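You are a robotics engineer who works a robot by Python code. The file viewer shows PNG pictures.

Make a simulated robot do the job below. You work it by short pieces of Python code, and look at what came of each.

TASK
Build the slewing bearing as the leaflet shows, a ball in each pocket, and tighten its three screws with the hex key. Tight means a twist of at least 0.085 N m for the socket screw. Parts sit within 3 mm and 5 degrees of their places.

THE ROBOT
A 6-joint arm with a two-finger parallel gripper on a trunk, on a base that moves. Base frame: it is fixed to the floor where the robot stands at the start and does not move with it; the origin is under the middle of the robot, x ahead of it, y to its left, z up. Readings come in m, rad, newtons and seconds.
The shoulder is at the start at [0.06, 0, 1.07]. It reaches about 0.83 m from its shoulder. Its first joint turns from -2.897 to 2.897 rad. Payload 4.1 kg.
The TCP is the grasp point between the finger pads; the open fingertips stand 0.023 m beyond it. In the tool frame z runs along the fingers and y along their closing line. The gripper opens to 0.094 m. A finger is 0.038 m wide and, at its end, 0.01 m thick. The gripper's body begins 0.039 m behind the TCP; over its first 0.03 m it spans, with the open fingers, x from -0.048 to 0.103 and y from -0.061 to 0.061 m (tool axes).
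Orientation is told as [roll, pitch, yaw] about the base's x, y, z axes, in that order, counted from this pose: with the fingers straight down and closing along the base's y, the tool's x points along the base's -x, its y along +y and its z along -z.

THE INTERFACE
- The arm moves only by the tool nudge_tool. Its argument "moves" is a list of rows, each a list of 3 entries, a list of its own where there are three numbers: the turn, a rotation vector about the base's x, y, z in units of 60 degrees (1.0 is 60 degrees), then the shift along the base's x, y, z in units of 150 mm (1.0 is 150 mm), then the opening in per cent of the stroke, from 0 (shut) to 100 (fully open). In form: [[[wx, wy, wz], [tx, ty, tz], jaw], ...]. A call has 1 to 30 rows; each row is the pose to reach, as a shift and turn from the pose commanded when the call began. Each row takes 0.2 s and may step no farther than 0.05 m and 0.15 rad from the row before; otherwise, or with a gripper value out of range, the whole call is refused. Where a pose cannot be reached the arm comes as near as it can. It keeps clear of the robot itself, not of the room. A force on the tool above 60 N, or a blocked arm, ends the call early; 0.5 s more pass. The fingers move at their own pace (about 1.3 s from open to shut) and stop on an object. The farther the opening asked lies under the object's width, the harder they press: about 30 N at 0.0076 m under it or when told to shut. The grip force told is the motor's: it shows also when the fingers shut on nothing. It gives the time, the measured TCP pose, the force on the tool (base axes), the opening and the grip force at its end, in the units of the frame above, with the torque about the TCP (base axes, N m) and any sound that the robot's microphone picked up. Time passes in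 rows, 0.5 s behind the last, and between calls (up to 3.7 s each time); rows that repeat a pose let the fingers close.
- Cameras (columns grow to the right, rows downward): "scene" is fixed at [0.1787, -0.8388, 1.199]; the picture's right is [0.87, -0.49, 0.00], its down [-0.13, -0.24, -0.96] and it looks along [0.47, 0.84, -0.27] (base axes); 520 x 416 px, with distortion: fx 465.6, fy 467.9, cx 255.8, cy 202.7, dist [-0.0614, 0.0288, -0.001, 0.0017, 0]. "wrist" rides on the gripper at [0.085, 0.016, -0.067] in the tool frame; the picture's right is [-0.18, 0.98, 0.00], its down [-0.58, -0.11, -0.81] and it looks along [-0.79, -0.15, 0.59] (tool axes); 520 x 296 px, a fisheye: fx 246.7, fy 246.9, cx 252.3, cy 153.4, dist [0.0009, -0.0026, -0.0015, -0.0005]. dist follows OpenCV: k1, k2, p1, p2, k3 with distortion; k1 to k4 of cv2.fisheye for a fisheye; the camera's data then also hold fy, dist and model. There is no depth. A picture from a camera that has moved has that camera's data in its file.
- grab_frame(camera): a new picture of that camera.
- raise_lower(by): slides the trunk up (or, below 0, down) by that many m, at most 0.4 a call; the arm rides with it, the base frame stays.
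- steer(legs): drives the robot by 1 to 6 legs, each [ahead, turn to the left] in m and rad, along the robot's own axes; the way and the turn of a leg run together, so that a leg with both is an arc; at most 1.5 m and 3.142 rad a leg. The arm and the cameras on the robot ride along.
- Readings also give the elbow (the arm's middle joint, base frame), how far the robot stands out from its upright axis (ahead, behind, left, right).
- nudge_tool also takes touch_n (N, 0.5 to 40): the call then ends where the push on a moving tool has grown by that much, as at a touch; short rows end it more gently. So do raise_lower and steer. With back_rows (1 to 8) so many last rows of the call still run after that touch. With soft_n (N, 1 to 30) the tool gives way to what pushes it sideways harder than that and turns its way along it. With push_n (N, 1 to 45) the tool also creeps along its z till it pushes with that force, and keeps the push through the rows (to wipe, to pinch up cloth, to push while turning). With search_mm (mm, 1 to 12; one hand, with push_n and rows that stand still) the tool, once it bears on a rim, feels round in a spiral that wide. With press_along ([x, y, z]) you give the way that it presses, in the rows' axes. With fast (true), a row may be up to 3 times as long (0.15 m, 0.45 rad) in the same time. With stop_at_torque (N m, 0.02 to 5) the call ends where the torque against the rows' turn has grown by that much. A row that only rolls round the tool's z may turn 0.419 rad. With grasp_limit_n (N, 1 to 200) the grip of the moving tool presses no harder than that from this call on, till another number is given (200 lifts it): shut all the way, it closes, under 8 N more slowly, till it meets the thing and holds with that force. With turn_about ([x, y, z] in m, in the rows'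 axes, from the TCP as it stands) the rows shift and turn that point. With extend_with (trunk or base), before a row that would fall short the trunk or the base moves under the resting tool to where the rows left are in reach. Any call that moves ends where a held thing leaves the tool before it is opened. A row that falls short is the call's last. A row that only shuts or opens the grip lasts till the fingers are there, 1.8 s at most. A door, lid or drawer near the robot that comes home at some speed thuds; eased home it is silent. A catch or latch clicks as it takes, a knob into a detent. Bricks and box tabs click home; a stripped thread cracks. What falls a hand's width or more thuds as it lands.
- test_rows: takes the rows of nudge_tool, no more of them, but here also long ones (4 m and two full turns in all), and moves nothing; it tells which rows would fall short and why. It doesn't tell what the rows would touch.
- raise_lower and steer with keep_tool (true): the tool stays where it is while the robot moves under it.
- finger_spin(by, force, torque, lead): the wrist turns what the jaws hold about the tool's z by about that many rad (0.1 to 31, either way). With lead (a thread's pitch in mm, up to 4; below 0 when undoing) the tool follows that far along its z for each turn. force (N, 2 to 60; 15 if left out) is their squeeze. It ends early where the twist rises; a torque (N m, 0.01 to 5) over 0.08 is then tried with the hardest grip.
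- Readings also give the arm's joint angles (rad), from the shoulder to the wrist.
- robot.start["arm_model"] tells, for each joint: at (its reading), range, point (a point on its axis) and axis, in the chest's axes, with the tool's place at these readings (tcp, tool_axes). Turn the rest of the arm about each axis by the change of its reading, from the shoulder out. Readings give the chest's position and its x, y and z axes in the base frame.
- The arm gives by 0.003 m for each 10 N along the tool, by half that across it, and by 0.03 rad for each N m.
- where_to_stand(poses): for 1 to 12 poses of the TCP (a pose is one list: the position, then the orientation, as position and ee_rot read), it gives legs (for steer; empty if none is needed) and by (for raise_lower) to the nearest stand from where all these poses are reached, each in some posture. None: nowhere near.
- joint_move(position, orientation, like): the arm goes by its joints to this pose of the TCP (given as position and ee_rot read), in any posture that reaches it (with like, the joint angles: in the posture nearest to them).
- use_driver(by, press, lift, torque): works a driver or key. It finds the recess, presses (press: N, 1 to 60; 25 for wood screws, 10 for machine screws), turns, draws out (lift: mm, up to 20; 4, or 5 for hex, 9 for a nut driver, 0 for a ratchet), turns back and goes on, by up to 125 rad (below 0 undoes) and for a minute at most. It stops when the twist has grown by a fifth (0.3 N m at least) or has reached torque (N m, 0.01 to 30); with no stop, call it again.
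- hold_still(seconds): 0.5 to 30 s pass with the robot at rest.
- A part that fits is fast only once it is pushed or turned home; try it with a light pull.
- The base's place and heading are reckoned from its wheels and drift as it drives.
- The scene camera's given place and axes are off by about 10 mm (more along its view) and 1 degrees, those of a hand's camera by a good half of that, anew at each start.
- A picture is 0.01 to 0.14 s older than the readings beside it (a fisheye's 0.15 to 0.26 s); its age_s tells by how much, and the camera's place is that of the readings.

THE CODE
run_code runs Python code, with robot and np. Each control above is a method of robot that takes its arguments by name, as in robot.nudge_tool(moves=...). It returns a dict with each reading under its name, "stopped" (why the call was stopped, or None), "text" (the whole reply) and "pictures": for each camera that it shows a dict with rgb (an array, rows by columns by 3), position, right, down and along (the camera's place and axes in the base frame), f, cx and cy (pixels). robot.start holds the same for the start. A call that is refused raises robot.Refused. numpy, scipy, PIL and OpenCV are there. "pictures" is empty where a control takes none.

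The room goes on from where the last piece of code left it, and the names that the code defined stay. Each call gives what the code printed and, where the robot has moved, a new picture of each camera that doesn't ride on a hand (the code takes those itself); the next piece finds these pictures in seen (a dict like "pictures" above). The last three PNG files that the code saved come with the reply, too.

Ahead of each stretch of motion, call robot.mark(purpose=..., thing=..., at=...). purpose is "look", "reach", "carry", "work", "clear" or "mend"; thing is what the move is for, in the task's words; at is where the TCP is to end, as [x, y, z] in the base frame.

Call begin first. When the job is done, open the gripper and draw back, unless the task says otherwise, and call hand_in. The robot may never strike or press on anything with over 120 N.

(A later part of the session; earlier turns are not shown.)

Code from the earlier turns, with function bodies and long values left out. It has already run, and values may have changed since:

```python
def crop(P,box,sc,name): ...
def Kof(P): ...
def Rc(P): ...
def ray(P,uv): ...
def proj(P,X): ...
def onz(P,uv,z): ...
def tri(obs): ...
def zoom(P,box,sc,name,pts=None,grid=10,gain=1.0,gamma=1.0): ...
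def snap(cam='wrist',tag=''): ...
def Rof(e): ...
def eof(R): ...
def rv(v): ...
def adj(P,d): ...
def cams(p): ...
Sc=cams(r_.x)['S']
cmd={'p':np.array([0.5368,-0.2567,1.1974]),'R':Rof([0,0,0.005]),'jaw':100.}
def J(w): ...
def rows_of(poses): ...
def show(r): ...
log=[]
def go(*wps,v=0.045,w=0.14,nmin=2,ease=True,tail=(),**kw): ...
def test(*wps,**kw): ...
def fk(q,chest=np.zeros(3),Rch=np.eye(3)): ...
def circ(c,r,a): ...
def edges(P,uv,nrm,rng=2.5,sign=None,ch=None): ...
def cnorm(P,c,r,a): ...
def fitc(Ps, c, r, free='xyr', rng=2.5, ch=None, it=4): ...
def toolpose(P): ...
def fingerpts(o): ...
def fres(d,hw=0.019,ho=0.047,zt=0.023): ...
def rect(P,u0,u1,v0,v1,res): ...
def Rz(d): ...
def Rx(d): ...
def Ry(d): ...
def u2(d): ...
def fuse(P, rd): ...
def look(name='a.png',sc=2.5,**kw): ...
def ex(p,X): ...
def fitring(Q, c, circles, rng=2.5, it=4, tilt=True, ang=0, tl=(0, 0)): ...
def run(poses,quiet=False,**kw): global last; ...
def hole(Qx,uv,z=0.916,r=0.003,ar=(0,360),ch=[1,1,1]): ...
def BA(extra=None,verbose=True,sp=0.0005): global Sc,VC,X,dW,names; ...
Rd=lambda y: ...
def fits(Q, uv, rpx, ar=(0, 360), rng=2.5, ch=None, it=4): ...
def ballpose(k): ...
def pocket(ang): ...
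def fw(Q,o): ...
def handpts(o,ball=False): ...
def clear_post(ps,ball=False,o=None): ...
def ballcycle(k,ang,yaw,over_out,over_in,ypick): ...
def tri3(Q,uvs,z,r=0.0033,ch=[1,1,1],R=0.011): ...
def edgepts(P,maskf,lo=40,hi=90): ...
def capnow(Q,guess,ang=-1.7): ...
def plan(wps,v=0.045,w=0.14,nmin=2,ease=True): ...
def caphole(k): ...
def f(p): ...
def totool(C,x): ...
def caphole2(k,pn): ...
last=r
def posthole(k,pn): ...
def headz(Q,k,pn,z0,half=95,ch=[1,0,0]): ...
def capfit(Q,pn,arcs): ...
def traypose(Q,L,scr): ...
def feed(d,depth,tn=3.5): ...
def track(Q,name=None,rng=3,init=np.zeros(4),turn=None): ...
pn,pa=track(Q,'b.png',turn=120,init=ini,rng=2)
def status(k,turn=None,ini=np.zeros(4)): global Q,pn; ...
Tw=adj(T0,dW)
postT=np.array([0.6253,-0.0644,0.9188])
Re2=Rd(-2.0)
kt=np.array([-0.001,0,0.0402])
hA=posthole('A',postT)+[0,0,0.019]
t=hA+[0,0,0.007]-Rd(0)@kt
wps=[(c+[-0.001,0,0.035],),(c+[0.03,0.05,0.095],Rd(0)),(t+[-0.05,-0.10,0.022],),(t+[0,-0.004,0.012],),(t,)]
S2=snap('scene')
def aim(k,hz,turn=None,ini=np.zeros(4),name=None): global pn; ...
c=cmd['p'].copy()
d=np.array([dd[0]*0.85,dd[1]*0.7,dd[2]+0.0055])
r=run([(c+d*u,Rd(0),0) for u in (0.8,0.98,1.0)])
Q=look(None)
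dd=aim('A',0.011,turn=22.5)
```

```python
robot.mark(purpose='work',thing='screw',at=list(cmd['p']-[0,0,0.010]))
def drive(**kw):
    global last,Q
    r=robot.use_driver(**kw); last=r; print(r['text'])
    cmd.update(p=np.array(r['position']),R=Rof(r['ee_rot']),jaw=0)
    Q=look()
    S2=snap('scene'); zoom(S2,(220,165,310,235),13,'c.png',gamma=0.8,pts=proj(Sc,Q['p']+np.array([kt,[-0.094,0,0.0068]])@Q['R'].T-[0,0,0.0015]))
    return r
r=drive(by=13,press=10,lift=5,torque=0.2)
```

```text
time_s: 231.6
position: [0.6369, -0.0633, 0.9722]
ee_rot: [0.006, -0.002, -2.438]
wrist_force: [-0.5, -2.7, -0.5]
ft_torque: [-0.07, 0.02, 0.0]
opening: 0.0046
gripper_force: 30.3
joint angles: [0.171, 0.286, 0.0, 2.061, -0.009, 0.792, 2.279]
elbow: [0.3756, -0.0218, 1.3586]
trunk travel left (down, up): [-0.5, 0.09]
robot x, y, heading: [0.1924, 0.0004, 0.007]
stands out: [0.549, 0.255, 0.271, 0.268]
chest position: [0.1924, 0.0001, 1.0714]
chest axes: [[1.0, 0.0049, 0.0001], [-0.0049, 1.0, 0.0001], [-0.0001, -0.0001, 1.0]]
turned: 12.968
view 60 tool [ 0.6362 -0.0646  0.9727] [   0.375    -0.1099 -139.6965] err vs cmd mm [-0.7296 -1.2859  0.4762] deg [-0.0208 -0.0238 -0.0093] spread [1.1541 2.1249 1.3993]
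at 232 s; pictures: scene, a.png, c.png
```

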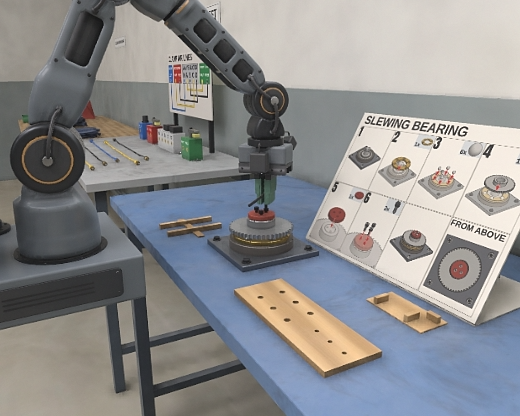

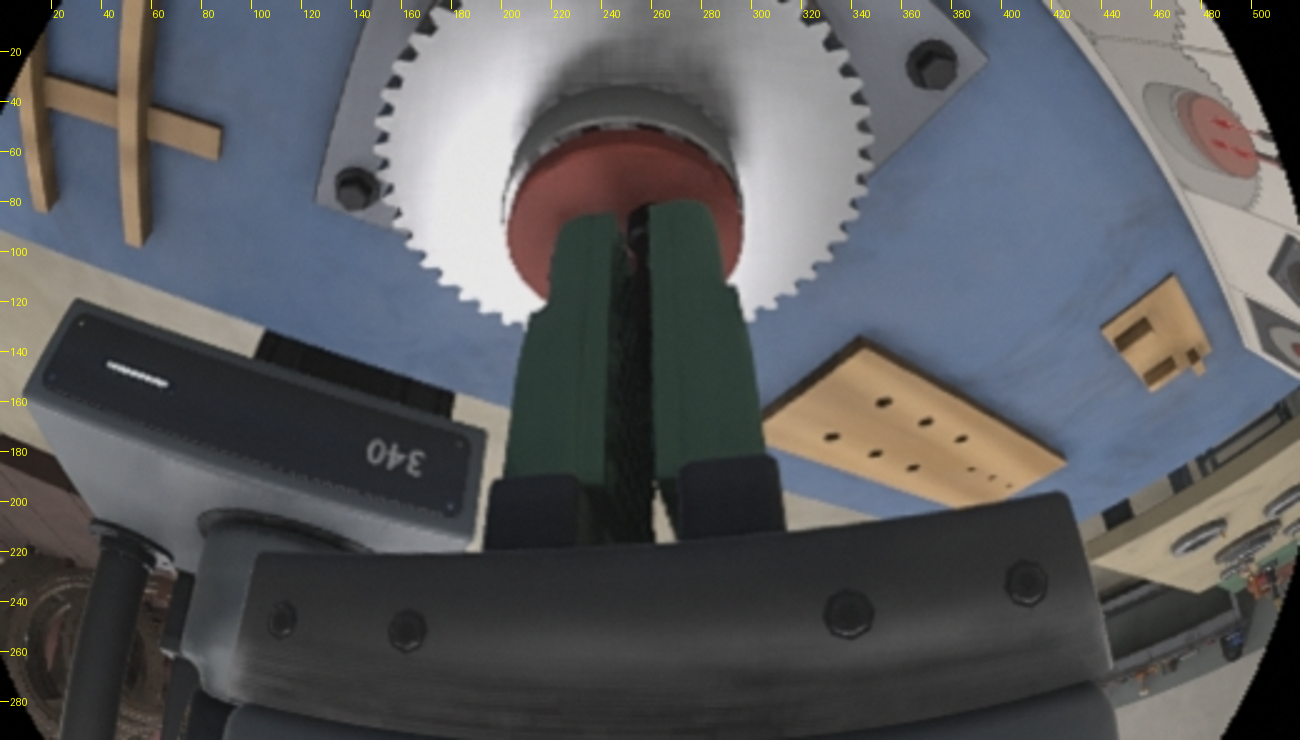

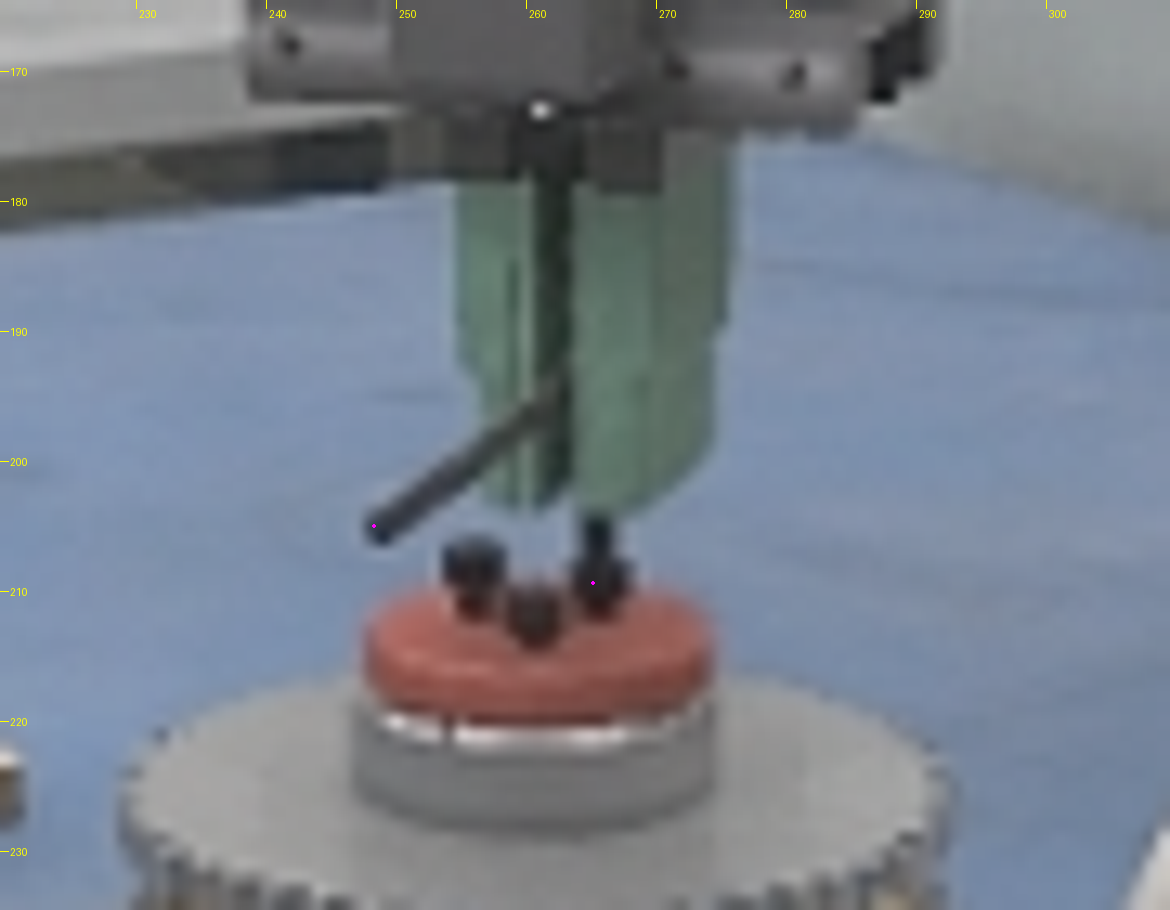

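```python
import inspect
Q=look('a.png')
S2=snap('scene'); zoom(S2,(220,165,310,235),13,'c.png',gamma=0.8,pts=proj(Sc,Q['p']+np.array([kt,[-0.094,0,0.0068]])@Q['R'].T-[0,0,0.0015]))
zoom(S2,(0,0,520,416),2,'b.png')
for l in log[-8:]: print(l[0]['p'],np.degrees(eof(l[0]['R'])),l[1]['time_s'],l[1]['wrist_force'],l[1]['joint angles'])
```

```text
view 61 tool [ 0.6362 -0.0646  0.9727] [   0.375    -0.1099 -139.6965] err vs cmd mm [-0.7296 -1.2859  0.4762] deg [-0.0208 -0.0238 -0.0093] spread [1.1541 2.1249 1.3993]
[ 0.445  -0.525   0.8805] [ 0.   0.  -1.5] 165.6 [-1.0, 0.1, -0.6] [1.225, 0.913, 0.0, 1.309, 0.002, 0.916, -1.194]
[ 0.4432 -0.525   0.8737] [ 0.   0.  -1.5] 167.2 [0.2, 0.4, 0.4] [1.227, 0.923, 0.0, 1.312, 0.002, 0.902, -1.199]
[ 0.4432 -0.527   0.8747] [ 0.   0.  -1.5] 168.3 [-0.1, -1.1, 1.0] [1.229, 0.93, 0.0, 1.299, 0.002, 0.908, -1.201]
[ 0.3987 -0.525   0.876 ] [ 0.   0.  -1.5] 171.2 [-0.7, -0.9, 0.2] [1.307, 0.878, 0.0, 1.391, 0.002, 0.867, -1.271]
[ 0.3996 -0.524   0.8586] [ 0.  0. -2.] 172.5 [-0.2, -0.2, 0.2] [1.304, 0.913, 0.0, 1.384, 0.002, 0.84, -1.265]
[ 0.3996 -0.524   0.8586] [ 0.  0. -2.] 173.7 [0.6, 0.1, -0.2] [1.304, 0.913, 0.0, 1.384, 0.002, 0.84, -1.262]
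[ 0.6353 -0.0647  0.985 ] [0. 0. 0.] 177.6 [0.5, -0.2, -0.8] [0.18, 0.26, 0.0, 2.056, -0.002, 0.824, -0.168]
[ 0.6358 -0.0632  0.984 ] [0. 0. 0.] 178.6 [0.3, -0.7, 0.0] [0.173, 0.262, 0.0, 2.056, -0.002, 0.822, -0.161]
at 232 s; pictures: a.png, c.png, b.png
```

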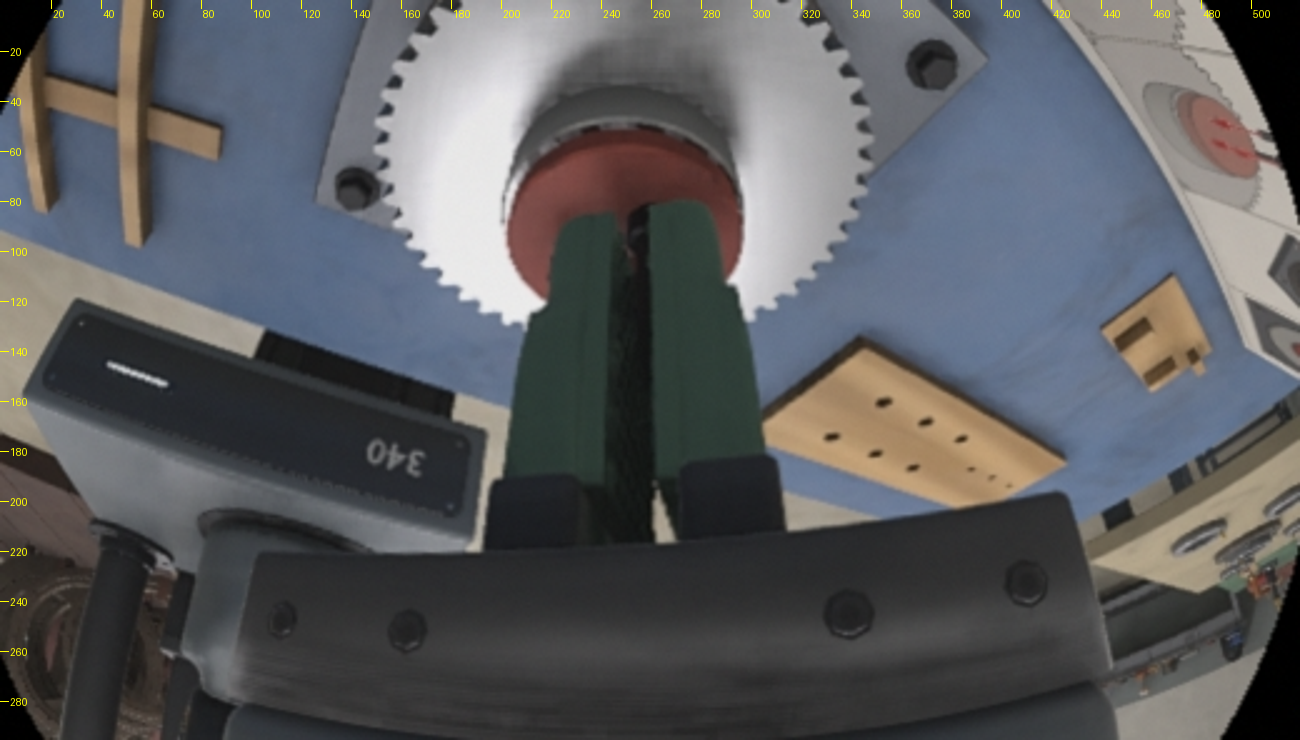

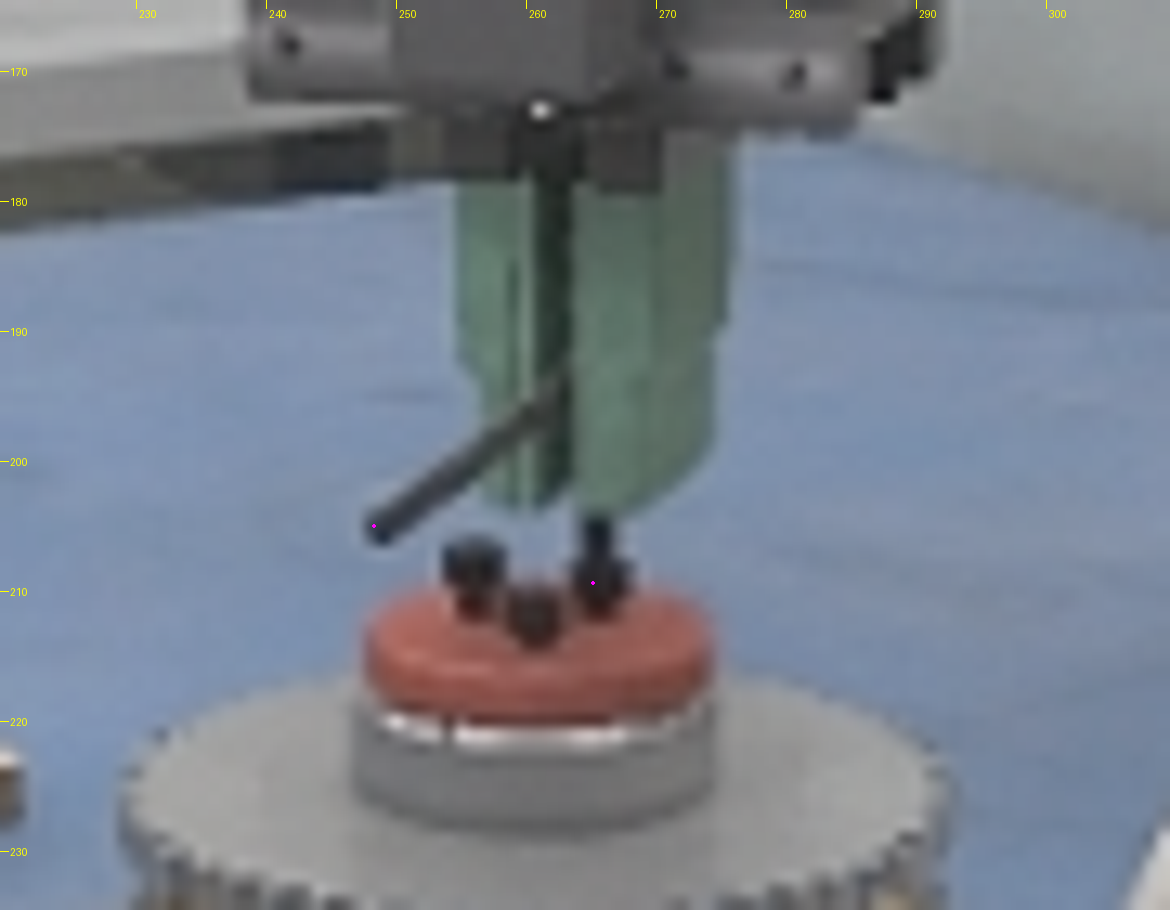

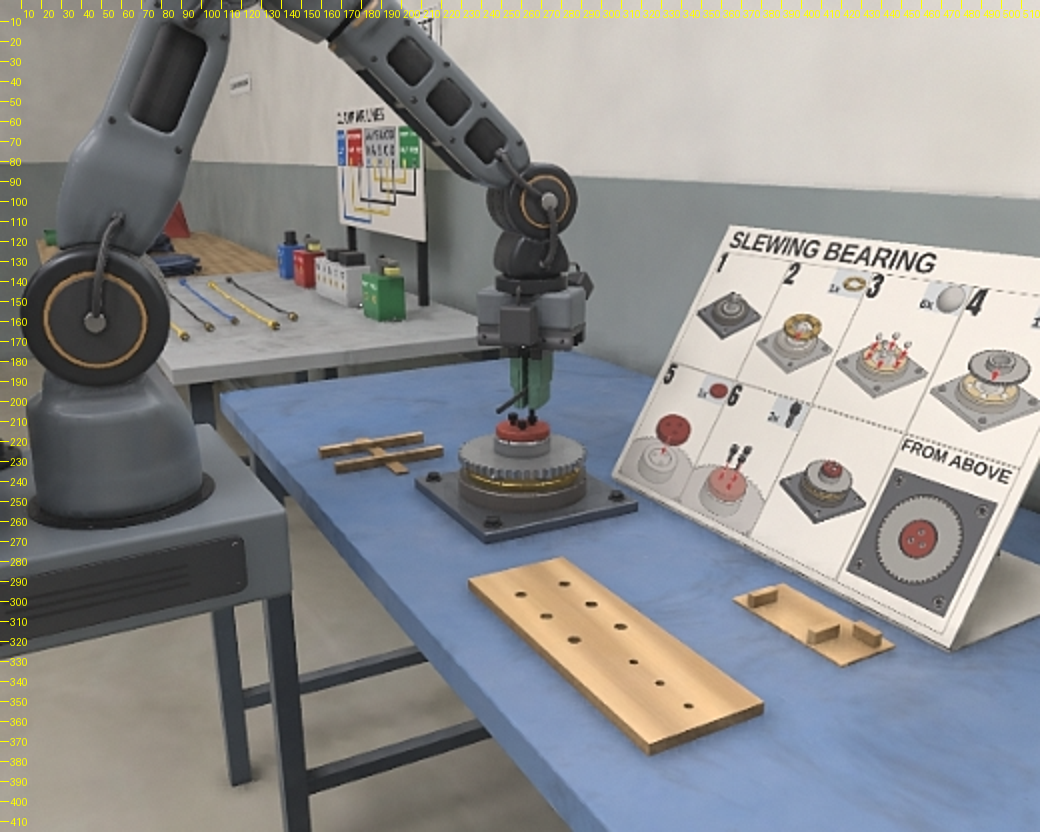

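```python
tipA=Q['p']+Q['R']@kt; print('tip in A',tipA, 'expected',posthole('A',postT))
cmd.update(p=(Q['p']+np.array(last['position']))/2)
hC=posthole('C',postT)+[0,0,0.008+0.011]
Rn=Rd(0)
pC=hC+[0,0,0.006]-Rn@kt
print(pC)
p0=cmd['p'].copy(); Ra=cmd['R'].copy()
robot.mark(purpose='carry',thing='hex key to the third socket screw',at=[float(x) for x in pC])
r=go((p0+[0,0,0.006],Ra,0),(p0+[0,0,0.012],Ra,0),(pC+[0,0,0.001],Rn,0),(pC,Rn,0),v=0.02,w=0.14)
Q=look('a.png')
d=aim('C',0.011,turn=15,name='b.png')
S2=snap('scene'); zoom(S2,(220,165,310,235),13,'c.png',gamma=0.8,pts=proj(Sc,Q['p']+np.array([kt,[-0.094,0,0.0068]])@Q['R'].T-[0,0,0.0015]))
```

```text
tip in A [ 0.6355 -0.0655  0.9325] expected [ 0.6363 -0.0647  0.9188]
[ 0.6191 -0.0547  0.984 ]
t 236.1 stop None pos [0.6189, -0.0547, 0.9836] rot [-0.003, -0.001, 0.004] F [-0.2, 0.0, -0.9] T [0.0, 0.04, 0.02] open 0.0046 gf 29.6
    {'joint angles': [0.154, 0.215, 0.0, 2.115, -0.002, 0.81, -0.15], "joints allow a turn about the tool's z of": [3.142, -2.793]} cmd [ 0.6191 -0.0547  0.984 ] [0. 0. 0.]
view 62 tool [ 0.6196 -0.055   0.9847] [-0.1428 -0.0825  0.2188] err vs cmd mm [ 0.5403 -0.3334  0.6702] deg [-0.1426 -0.0827  0.2187] spread [1.2198 0.8516 2.4899]
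track 15 [ 0.3269 -0.4144 -1.2842] 0.040160058966477175 res 0.08974256864948577 276
head - tip mm [-0.4116  0.0151 -7.4561]
at 236 s; pictures: scene, a.png, b.png, c.png
```

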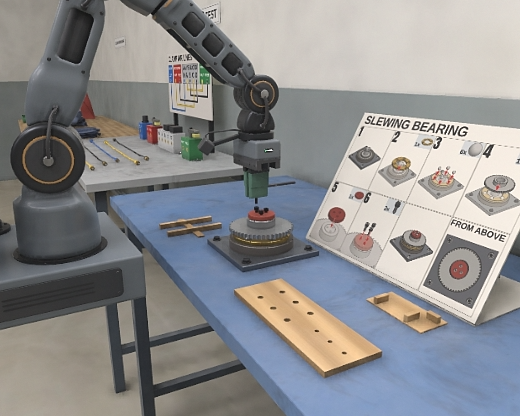

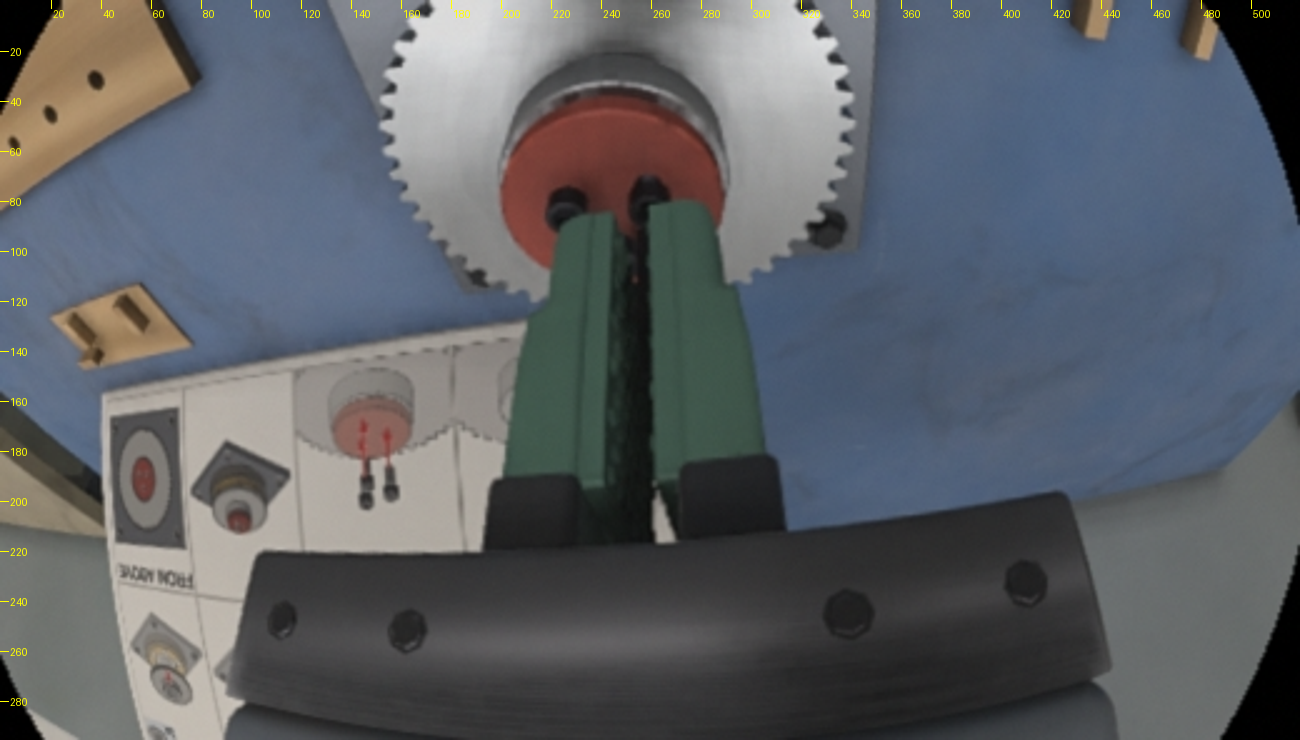

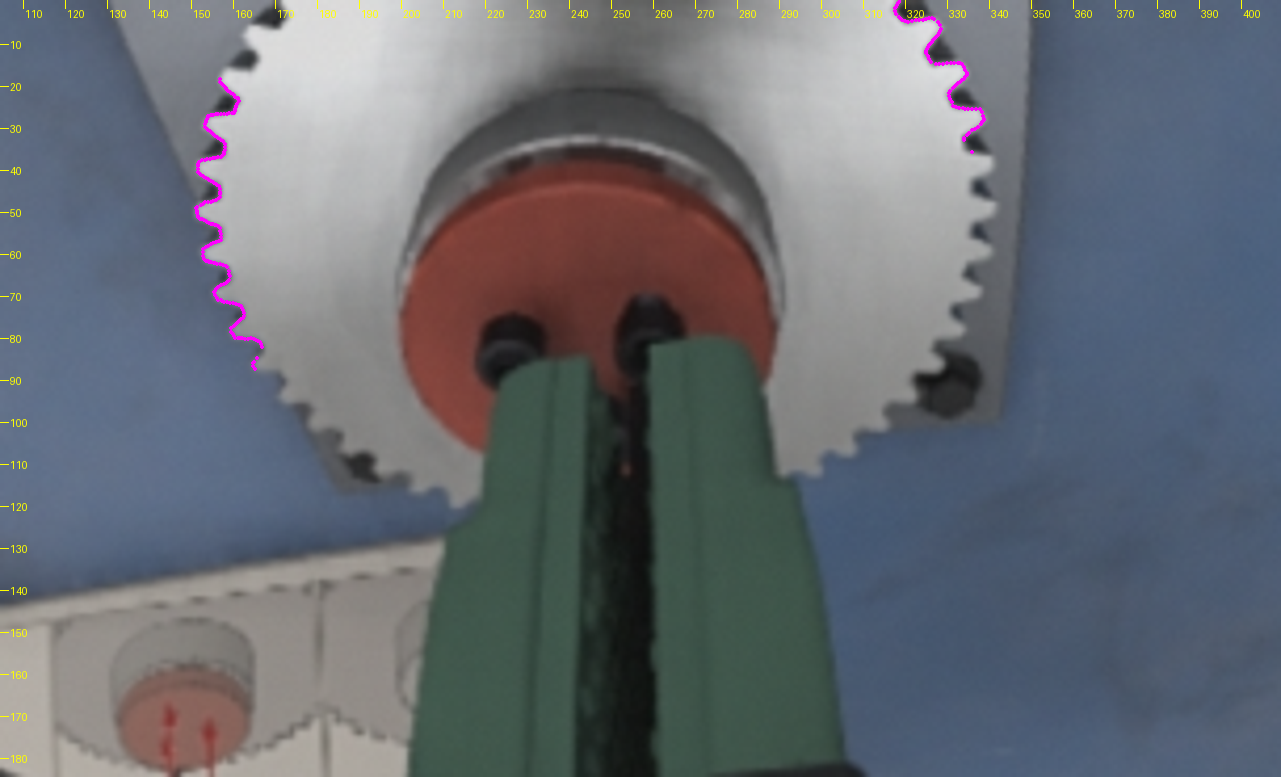

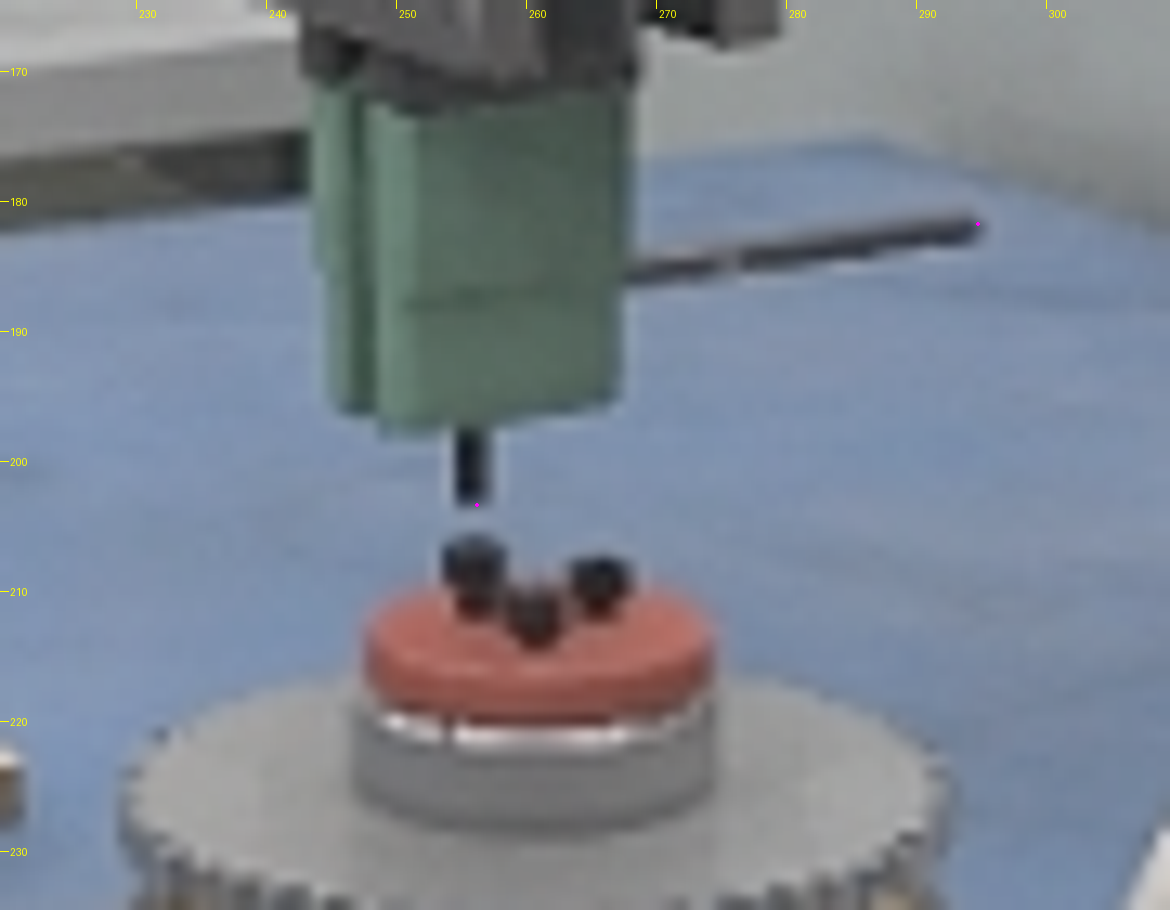

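```python
robot.mark(purpose='work',thing='socket screw (near left) with the hex key',at=[0.619,-0.0547,0.970])
r=drive(by=40,press=10,lift=5,torque=0.2)
```

```text
time_s: 294.4
position: [0.6195, -0.0554, 0.9783]
ee_rot: [0.005, -0.002, -2.552]
wrist_force: [0.0, 0.1, -0.2]
ft_torque: [-0.01, -0.03, -0.01]
opening: 0.0046
gripper_force: 30.1
joint angles: [0.152, 0.227, 0.0, 2.122, -0.009, 0.789, 2.412]
elbow: [0.3568, -0.0155, 1.3646]
trunk travel left (down, up): [-0.5, 0.09]
robot x, y, heading: [0.1924, 0.0004, 0.007]
stands out: [0.537, 0.255, 0.271, 0.268]
chest position: [0.1926, -0.0, 1.0706]
chest axes: [[1.0, 0.0049, 0.0001], [-0.0049, 1.0, -0.0001], [-0.0001, 0.0001, 1.0]]
turned: 14.643
view 63 tool [ 0.6197 -0.0554  0.978 ] [   0.342    -0.0924 -146.2248] err vs cmd mm [ 0.244   0.0194 -0.258 ] deg [-0.0338 -0.0494 -0.0058] spread [0.4145 0.1696 2.2124]
at 294 s; pictures: scene, a.png, c.png
```

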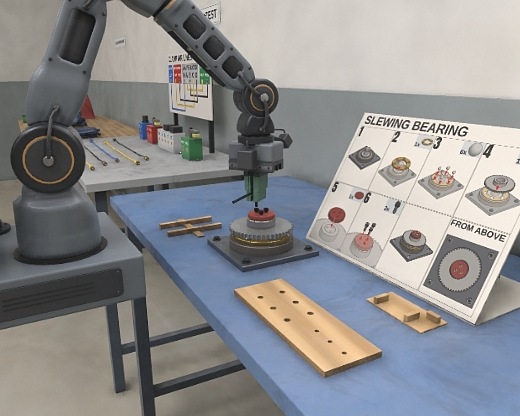

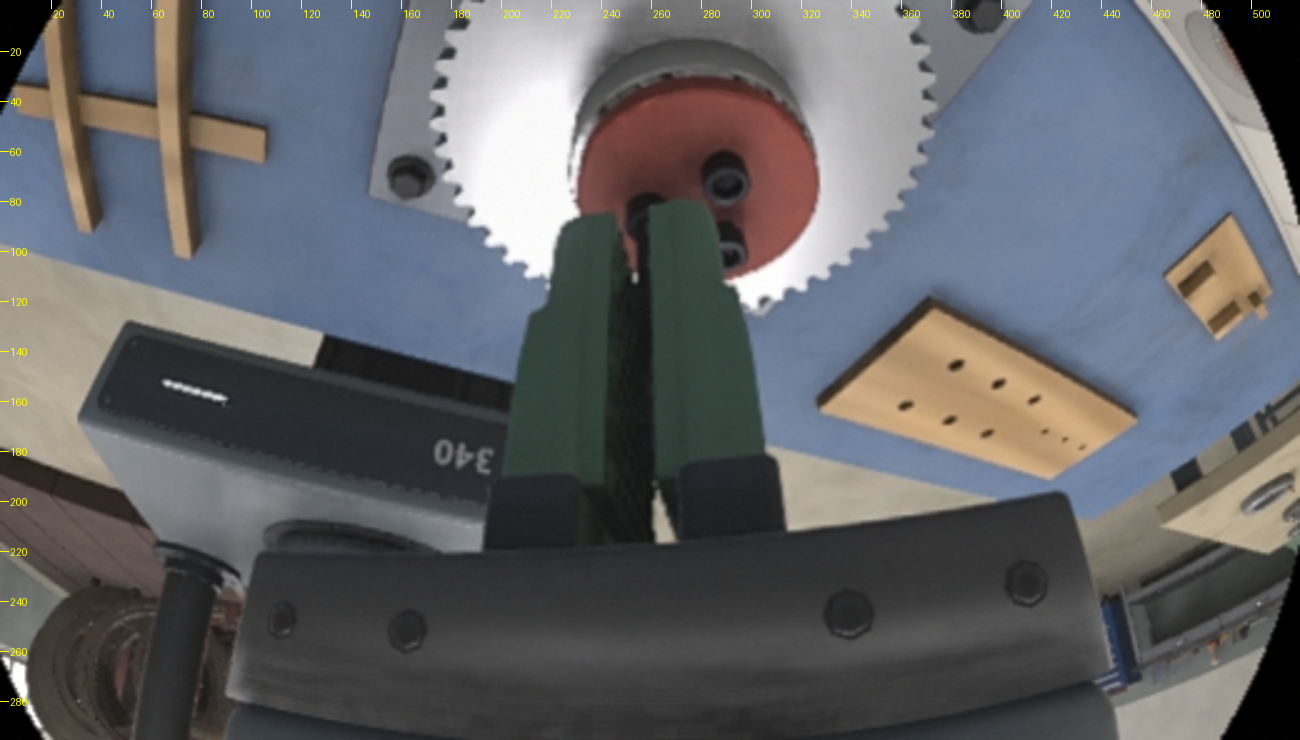

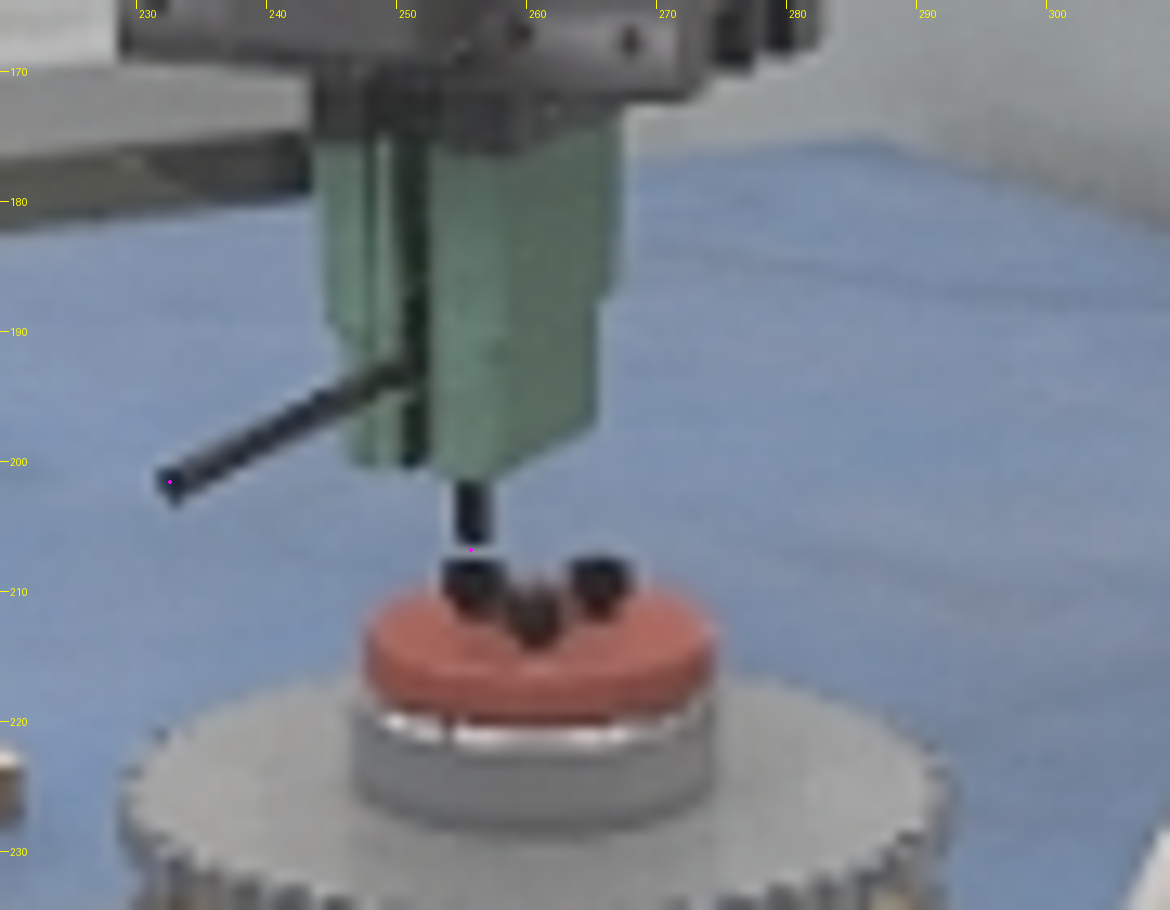

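```python
tipC=Q['p']+Q['R']@kt; print('tip',tipC,'hole',posthole('C',postT))
cmd.update(p=(Q['p']+np.array(last['position']))/2)
tipC=cmd['p']+cmd['R']@kt
Rn=Rd(120)
hC=(posthole('C',postT)+tipC)/2; hC[2]=0.9268+0.0087
pC=hC+[0,0,0.005]-Rn@kt
robot.mark(purpose='work',thing='socket screw (near left) with the hex key',at=[0.619,-0.0547,0.969])
pm=hC+[0,0,0.005]-Rd(-13)@kt
print(test((pm,Rd(-13),0),(pC,Rn,0)) if False else '')
r=go((pm,Rd(-13),0),(pC,Rn,0),v=0.02,w=0.145)
Q=look('a.png')
d=aim('C',0.0087,turn=135,name='b.png')
S2=snap('scene'); zoom(S2,(220,165,310,235),13,'c.png',gamma=0.8,pts=proj(Sc,Q['p']+np.array([kt,[-0.094,0,0.0068]])@Q['R'].T-[0,0,0.0015]))
```

```text
tip [ 0.619  -0.0562  0.9378] hole [ 0.6201 -0.0547  0.9188]

t 302.0 stop None pos [0.6204, -0.0537, 0.9793] rot [0.002, 0.002, 2.097] F [0.1, -0.3, -1.0] T [-0.01, -0.02, 0.02] open 0.0046 gf 30.5
    {'joint angles': [0.154, 0.229, 0.0, 2.117, -0.007, 0.798, -2.241], "joints allow a turn about the tool's z of": [5.236, -0.698]} cmd [ 0.62   -0.0563  0.9807] [0.     0.     2.0944]
view 64 tool [ 0.62   -0.0546  0.9792] [  0.2322   0.1622 120.1541] err vs cmd mm [ 0.0519  1.7261 -1.5241] deg [-0.2567  0.1196  0.1537] spread [0.8383 2.0481 0.8801]
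track 135 [ 0.5696  0.4335 -0.9824] 0.7508091518988304 res 0.08976725738954942 200
head - tip mm [ 1.0892 -0.3889 -3.956 ]
at 302 s; pictures: scene, a.png, b.png, c.png
```

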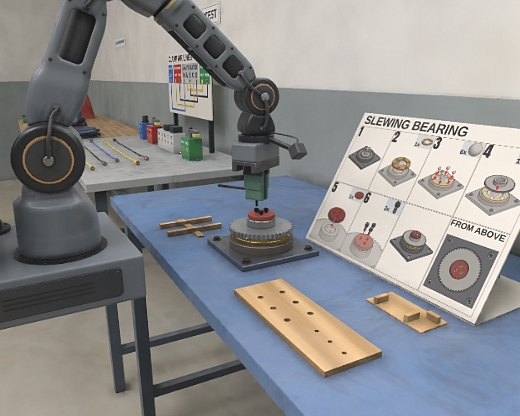

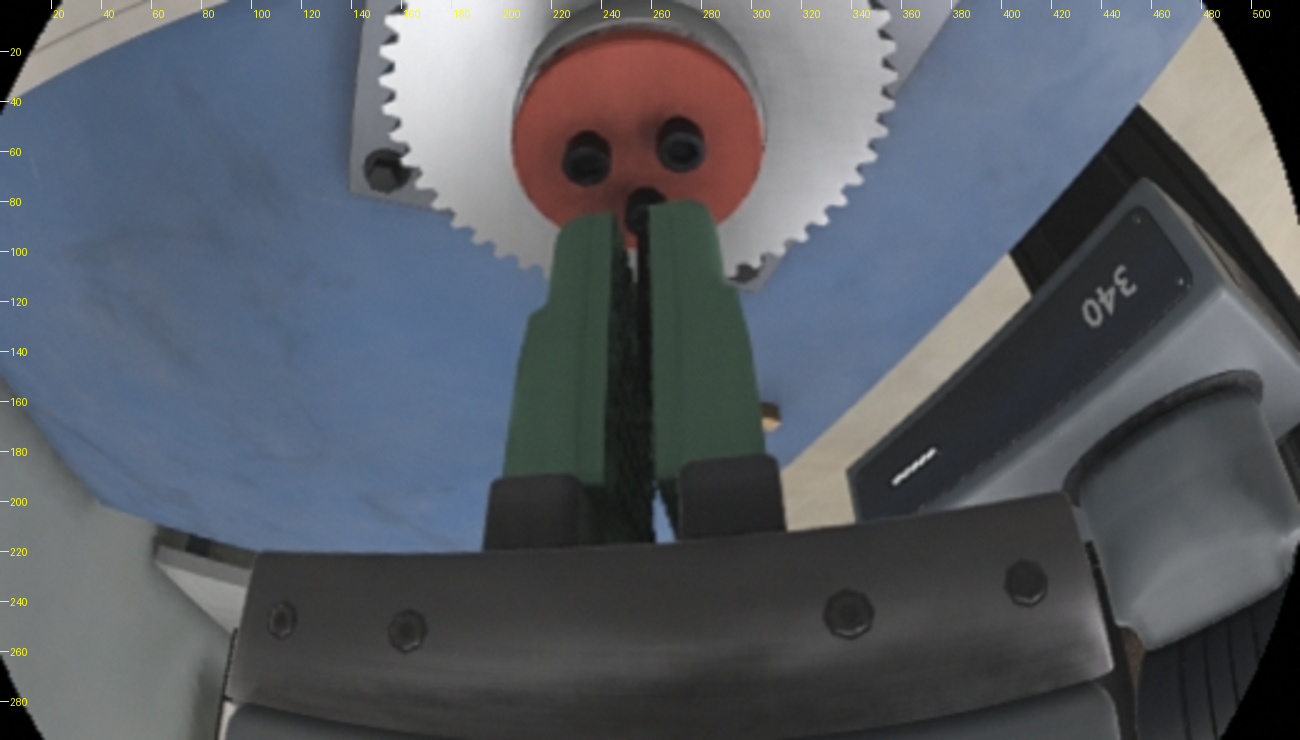

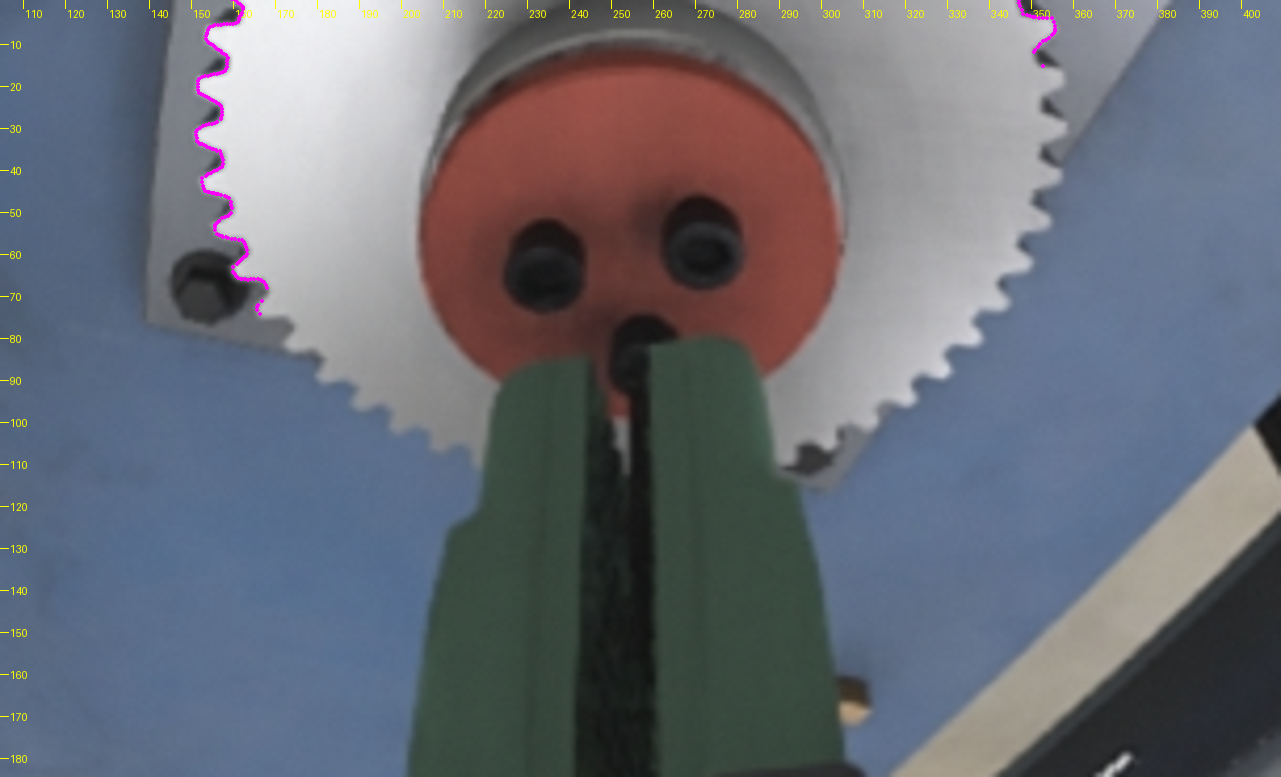

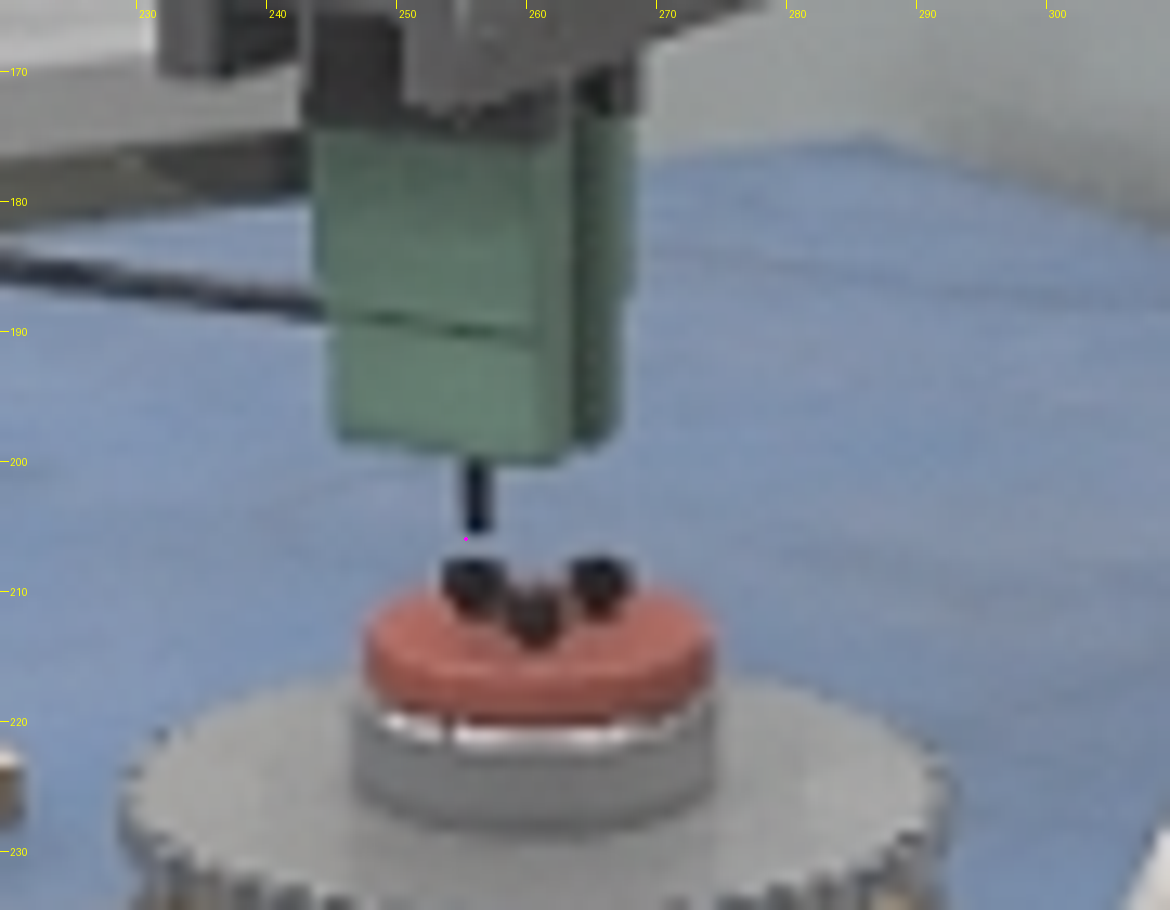

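```python
r=drive(by=40,press=10,lift=5,torque=0.2)
```

```text
time_s: 353.0
position: [0.6192, -0.0543, 0.9776]
ee_rot: [0.008, -0.003, -2.474]
wrist_force: [0.1, 0.3, -0.5]
ft_torque: [-0.01, -0.01, 0.02]
opening: 0.0046
gripper_force: 30.2
joint angles: [0.152, 0.227, 0.0, 2.126, -0.012, 0.785, 2.335]
elbow: [0.3568, -0.0155, 1.3646]
trunk travel left (down, up): [-0.5, 0.09]
robot x, y, heading: [0.1924, 0.0004, 0.007]
stands out: [0.534, 0.255, 0.271, 0.268]
chest position: [0.1927, -0.0001, 1.0706]
chest axes: [[1.0, 0.005, 0.0], [-0.005, 1.0, 0.0], [0.0, 0.0, 1.0]]
turned: 9.303
view 65 tool [ 0.6195 -0.0552  0.9772] [   0.4761   -0.188  -141.724 ] err vs cmd mm [ 0.2989 -0.8924 -0.3871] deg [-0.0239  0.0016  0.0258] spread [1.0478 1.3997 1.7896]
at 353 s; pictures: scene, a.png, c.png
```

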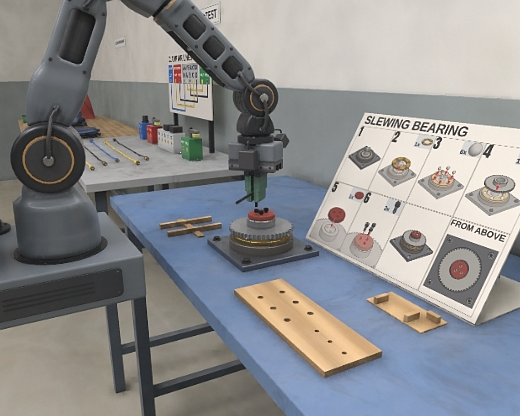

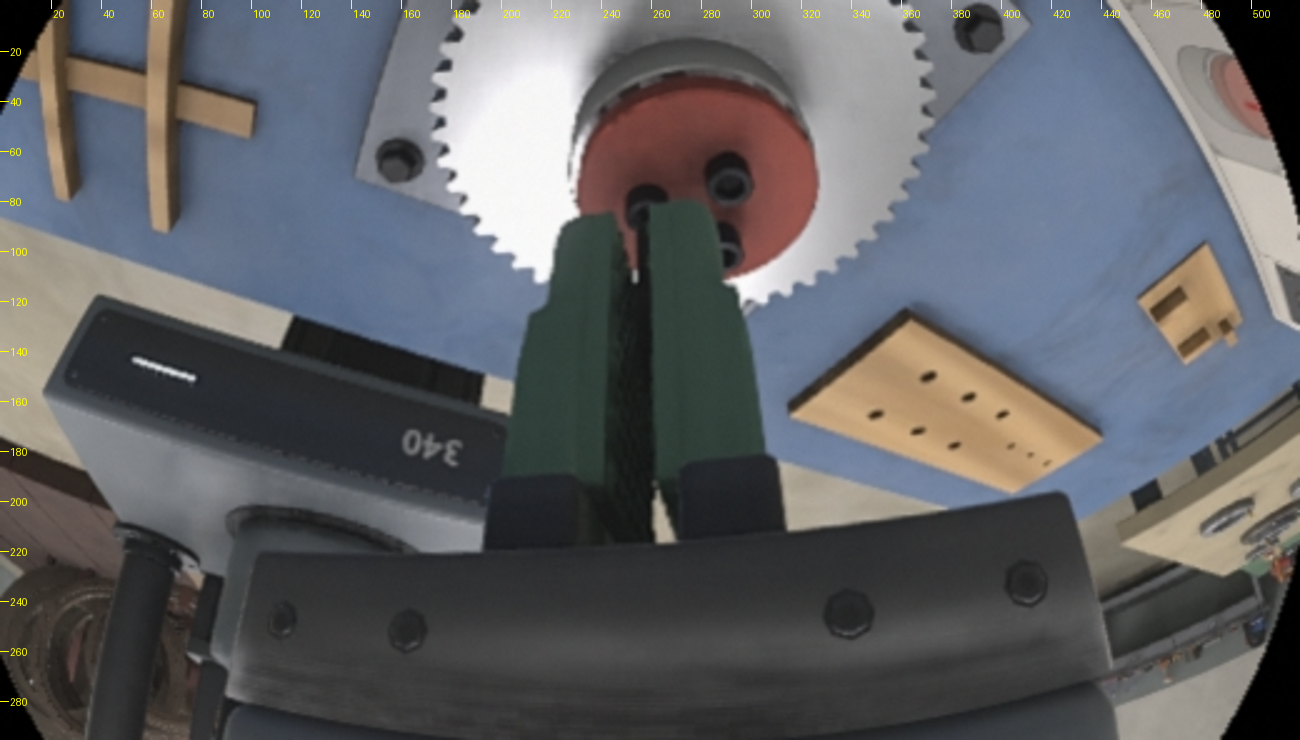

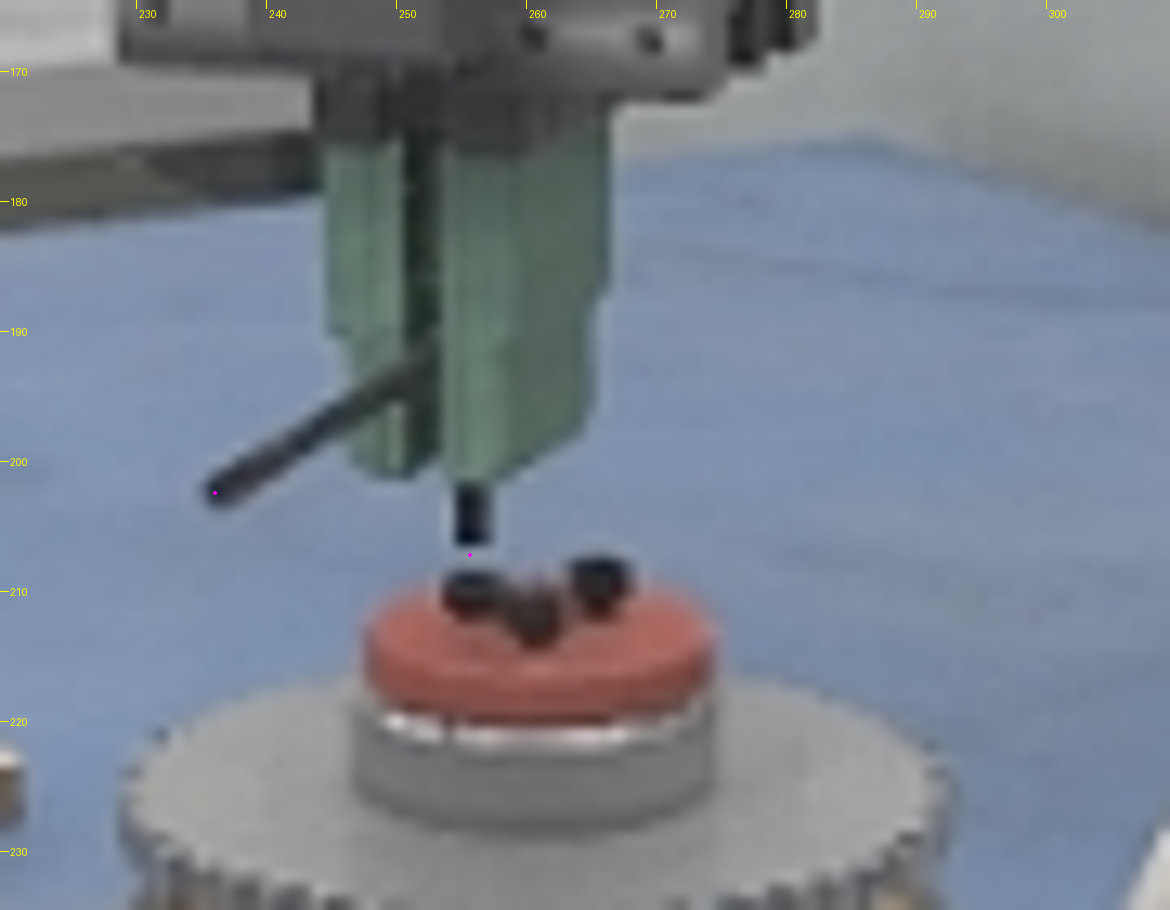

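```python
kt=np.array([-0.0003,0,0.0398])
def over(k,hz,yaw,up=0.005,via=None,sync=True):
    global Q
    if sync: cmd.update(p=(Q['p']+np.array(last['position']))/2)
    h=posthole(k,postT); h[2]=0.9268+hz
    Rn=Rd(yaw); y0=np.degrees(eof(cmd['R'])[2]); Rm=Rd((y0+yaw)/2)
    wps=list(via or [])+[(h+[0,0,up+0.0005]-Rm@kt,Rm,0),(h+[0,0,up]-Rn@kt,Rn,0)]
    r=go(*wps,v=0.02,w=0.145)
    Q=look('a.png')
    d=aim(k,hz,turn=7.5*round((yaw+15)/7.5),name='b.png')
    S2=snap('scene'); zoom(S2,(220,165,310,235),13,'c.png',gamma=0.8,pts=proj(Sc,Q['p']+np.array([kt,[-0.094,0,0.0068]])@Q['R'].T-[0,0,0.0015]))
    return d
robot.mark(purpose='work',thing='socket screw (near left) with the hex key',at=[0.620,-0.0547,0.969])
d=over('C',0.0072,120)
```

```text
t 360.5 stop None pos [0.62, -0.055, 0.9788] rot [0.001, 0.001, 2.093] F [0.6, 0.2, 0.4] T [-0.02, -0.01, -0.01] open 0.0046 gf 30.1
    {'joint angles': [0.155, 0.227, 0.0, 2.119, -0.002, 0.796, -2.241], "joints allow a turn about the tool's z of": [5.236, -0.698]} cmd [ 0.6202 -0.055   0.9788] [0.     0.     2.0944]
view 66 tool [ 0.6199 -0.0553  0.9789] [  0.0545   0.0724 119.9184] err vs cmd mm [-0.3218 -0.3078  0.1453] deg [-0.0899  0.011  -0.0817] spread [0.1435 0.4522 1.5753]
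track 135.0 [ 0.4541 -0.4038 -1.1821] 0.4955090285294269 res 0.09301226698249018 199
head - tip mm [ 0.6433 -0.0337 -5.8271]
at 361 s; pictures: scene, a.png, b.png, c.png
```

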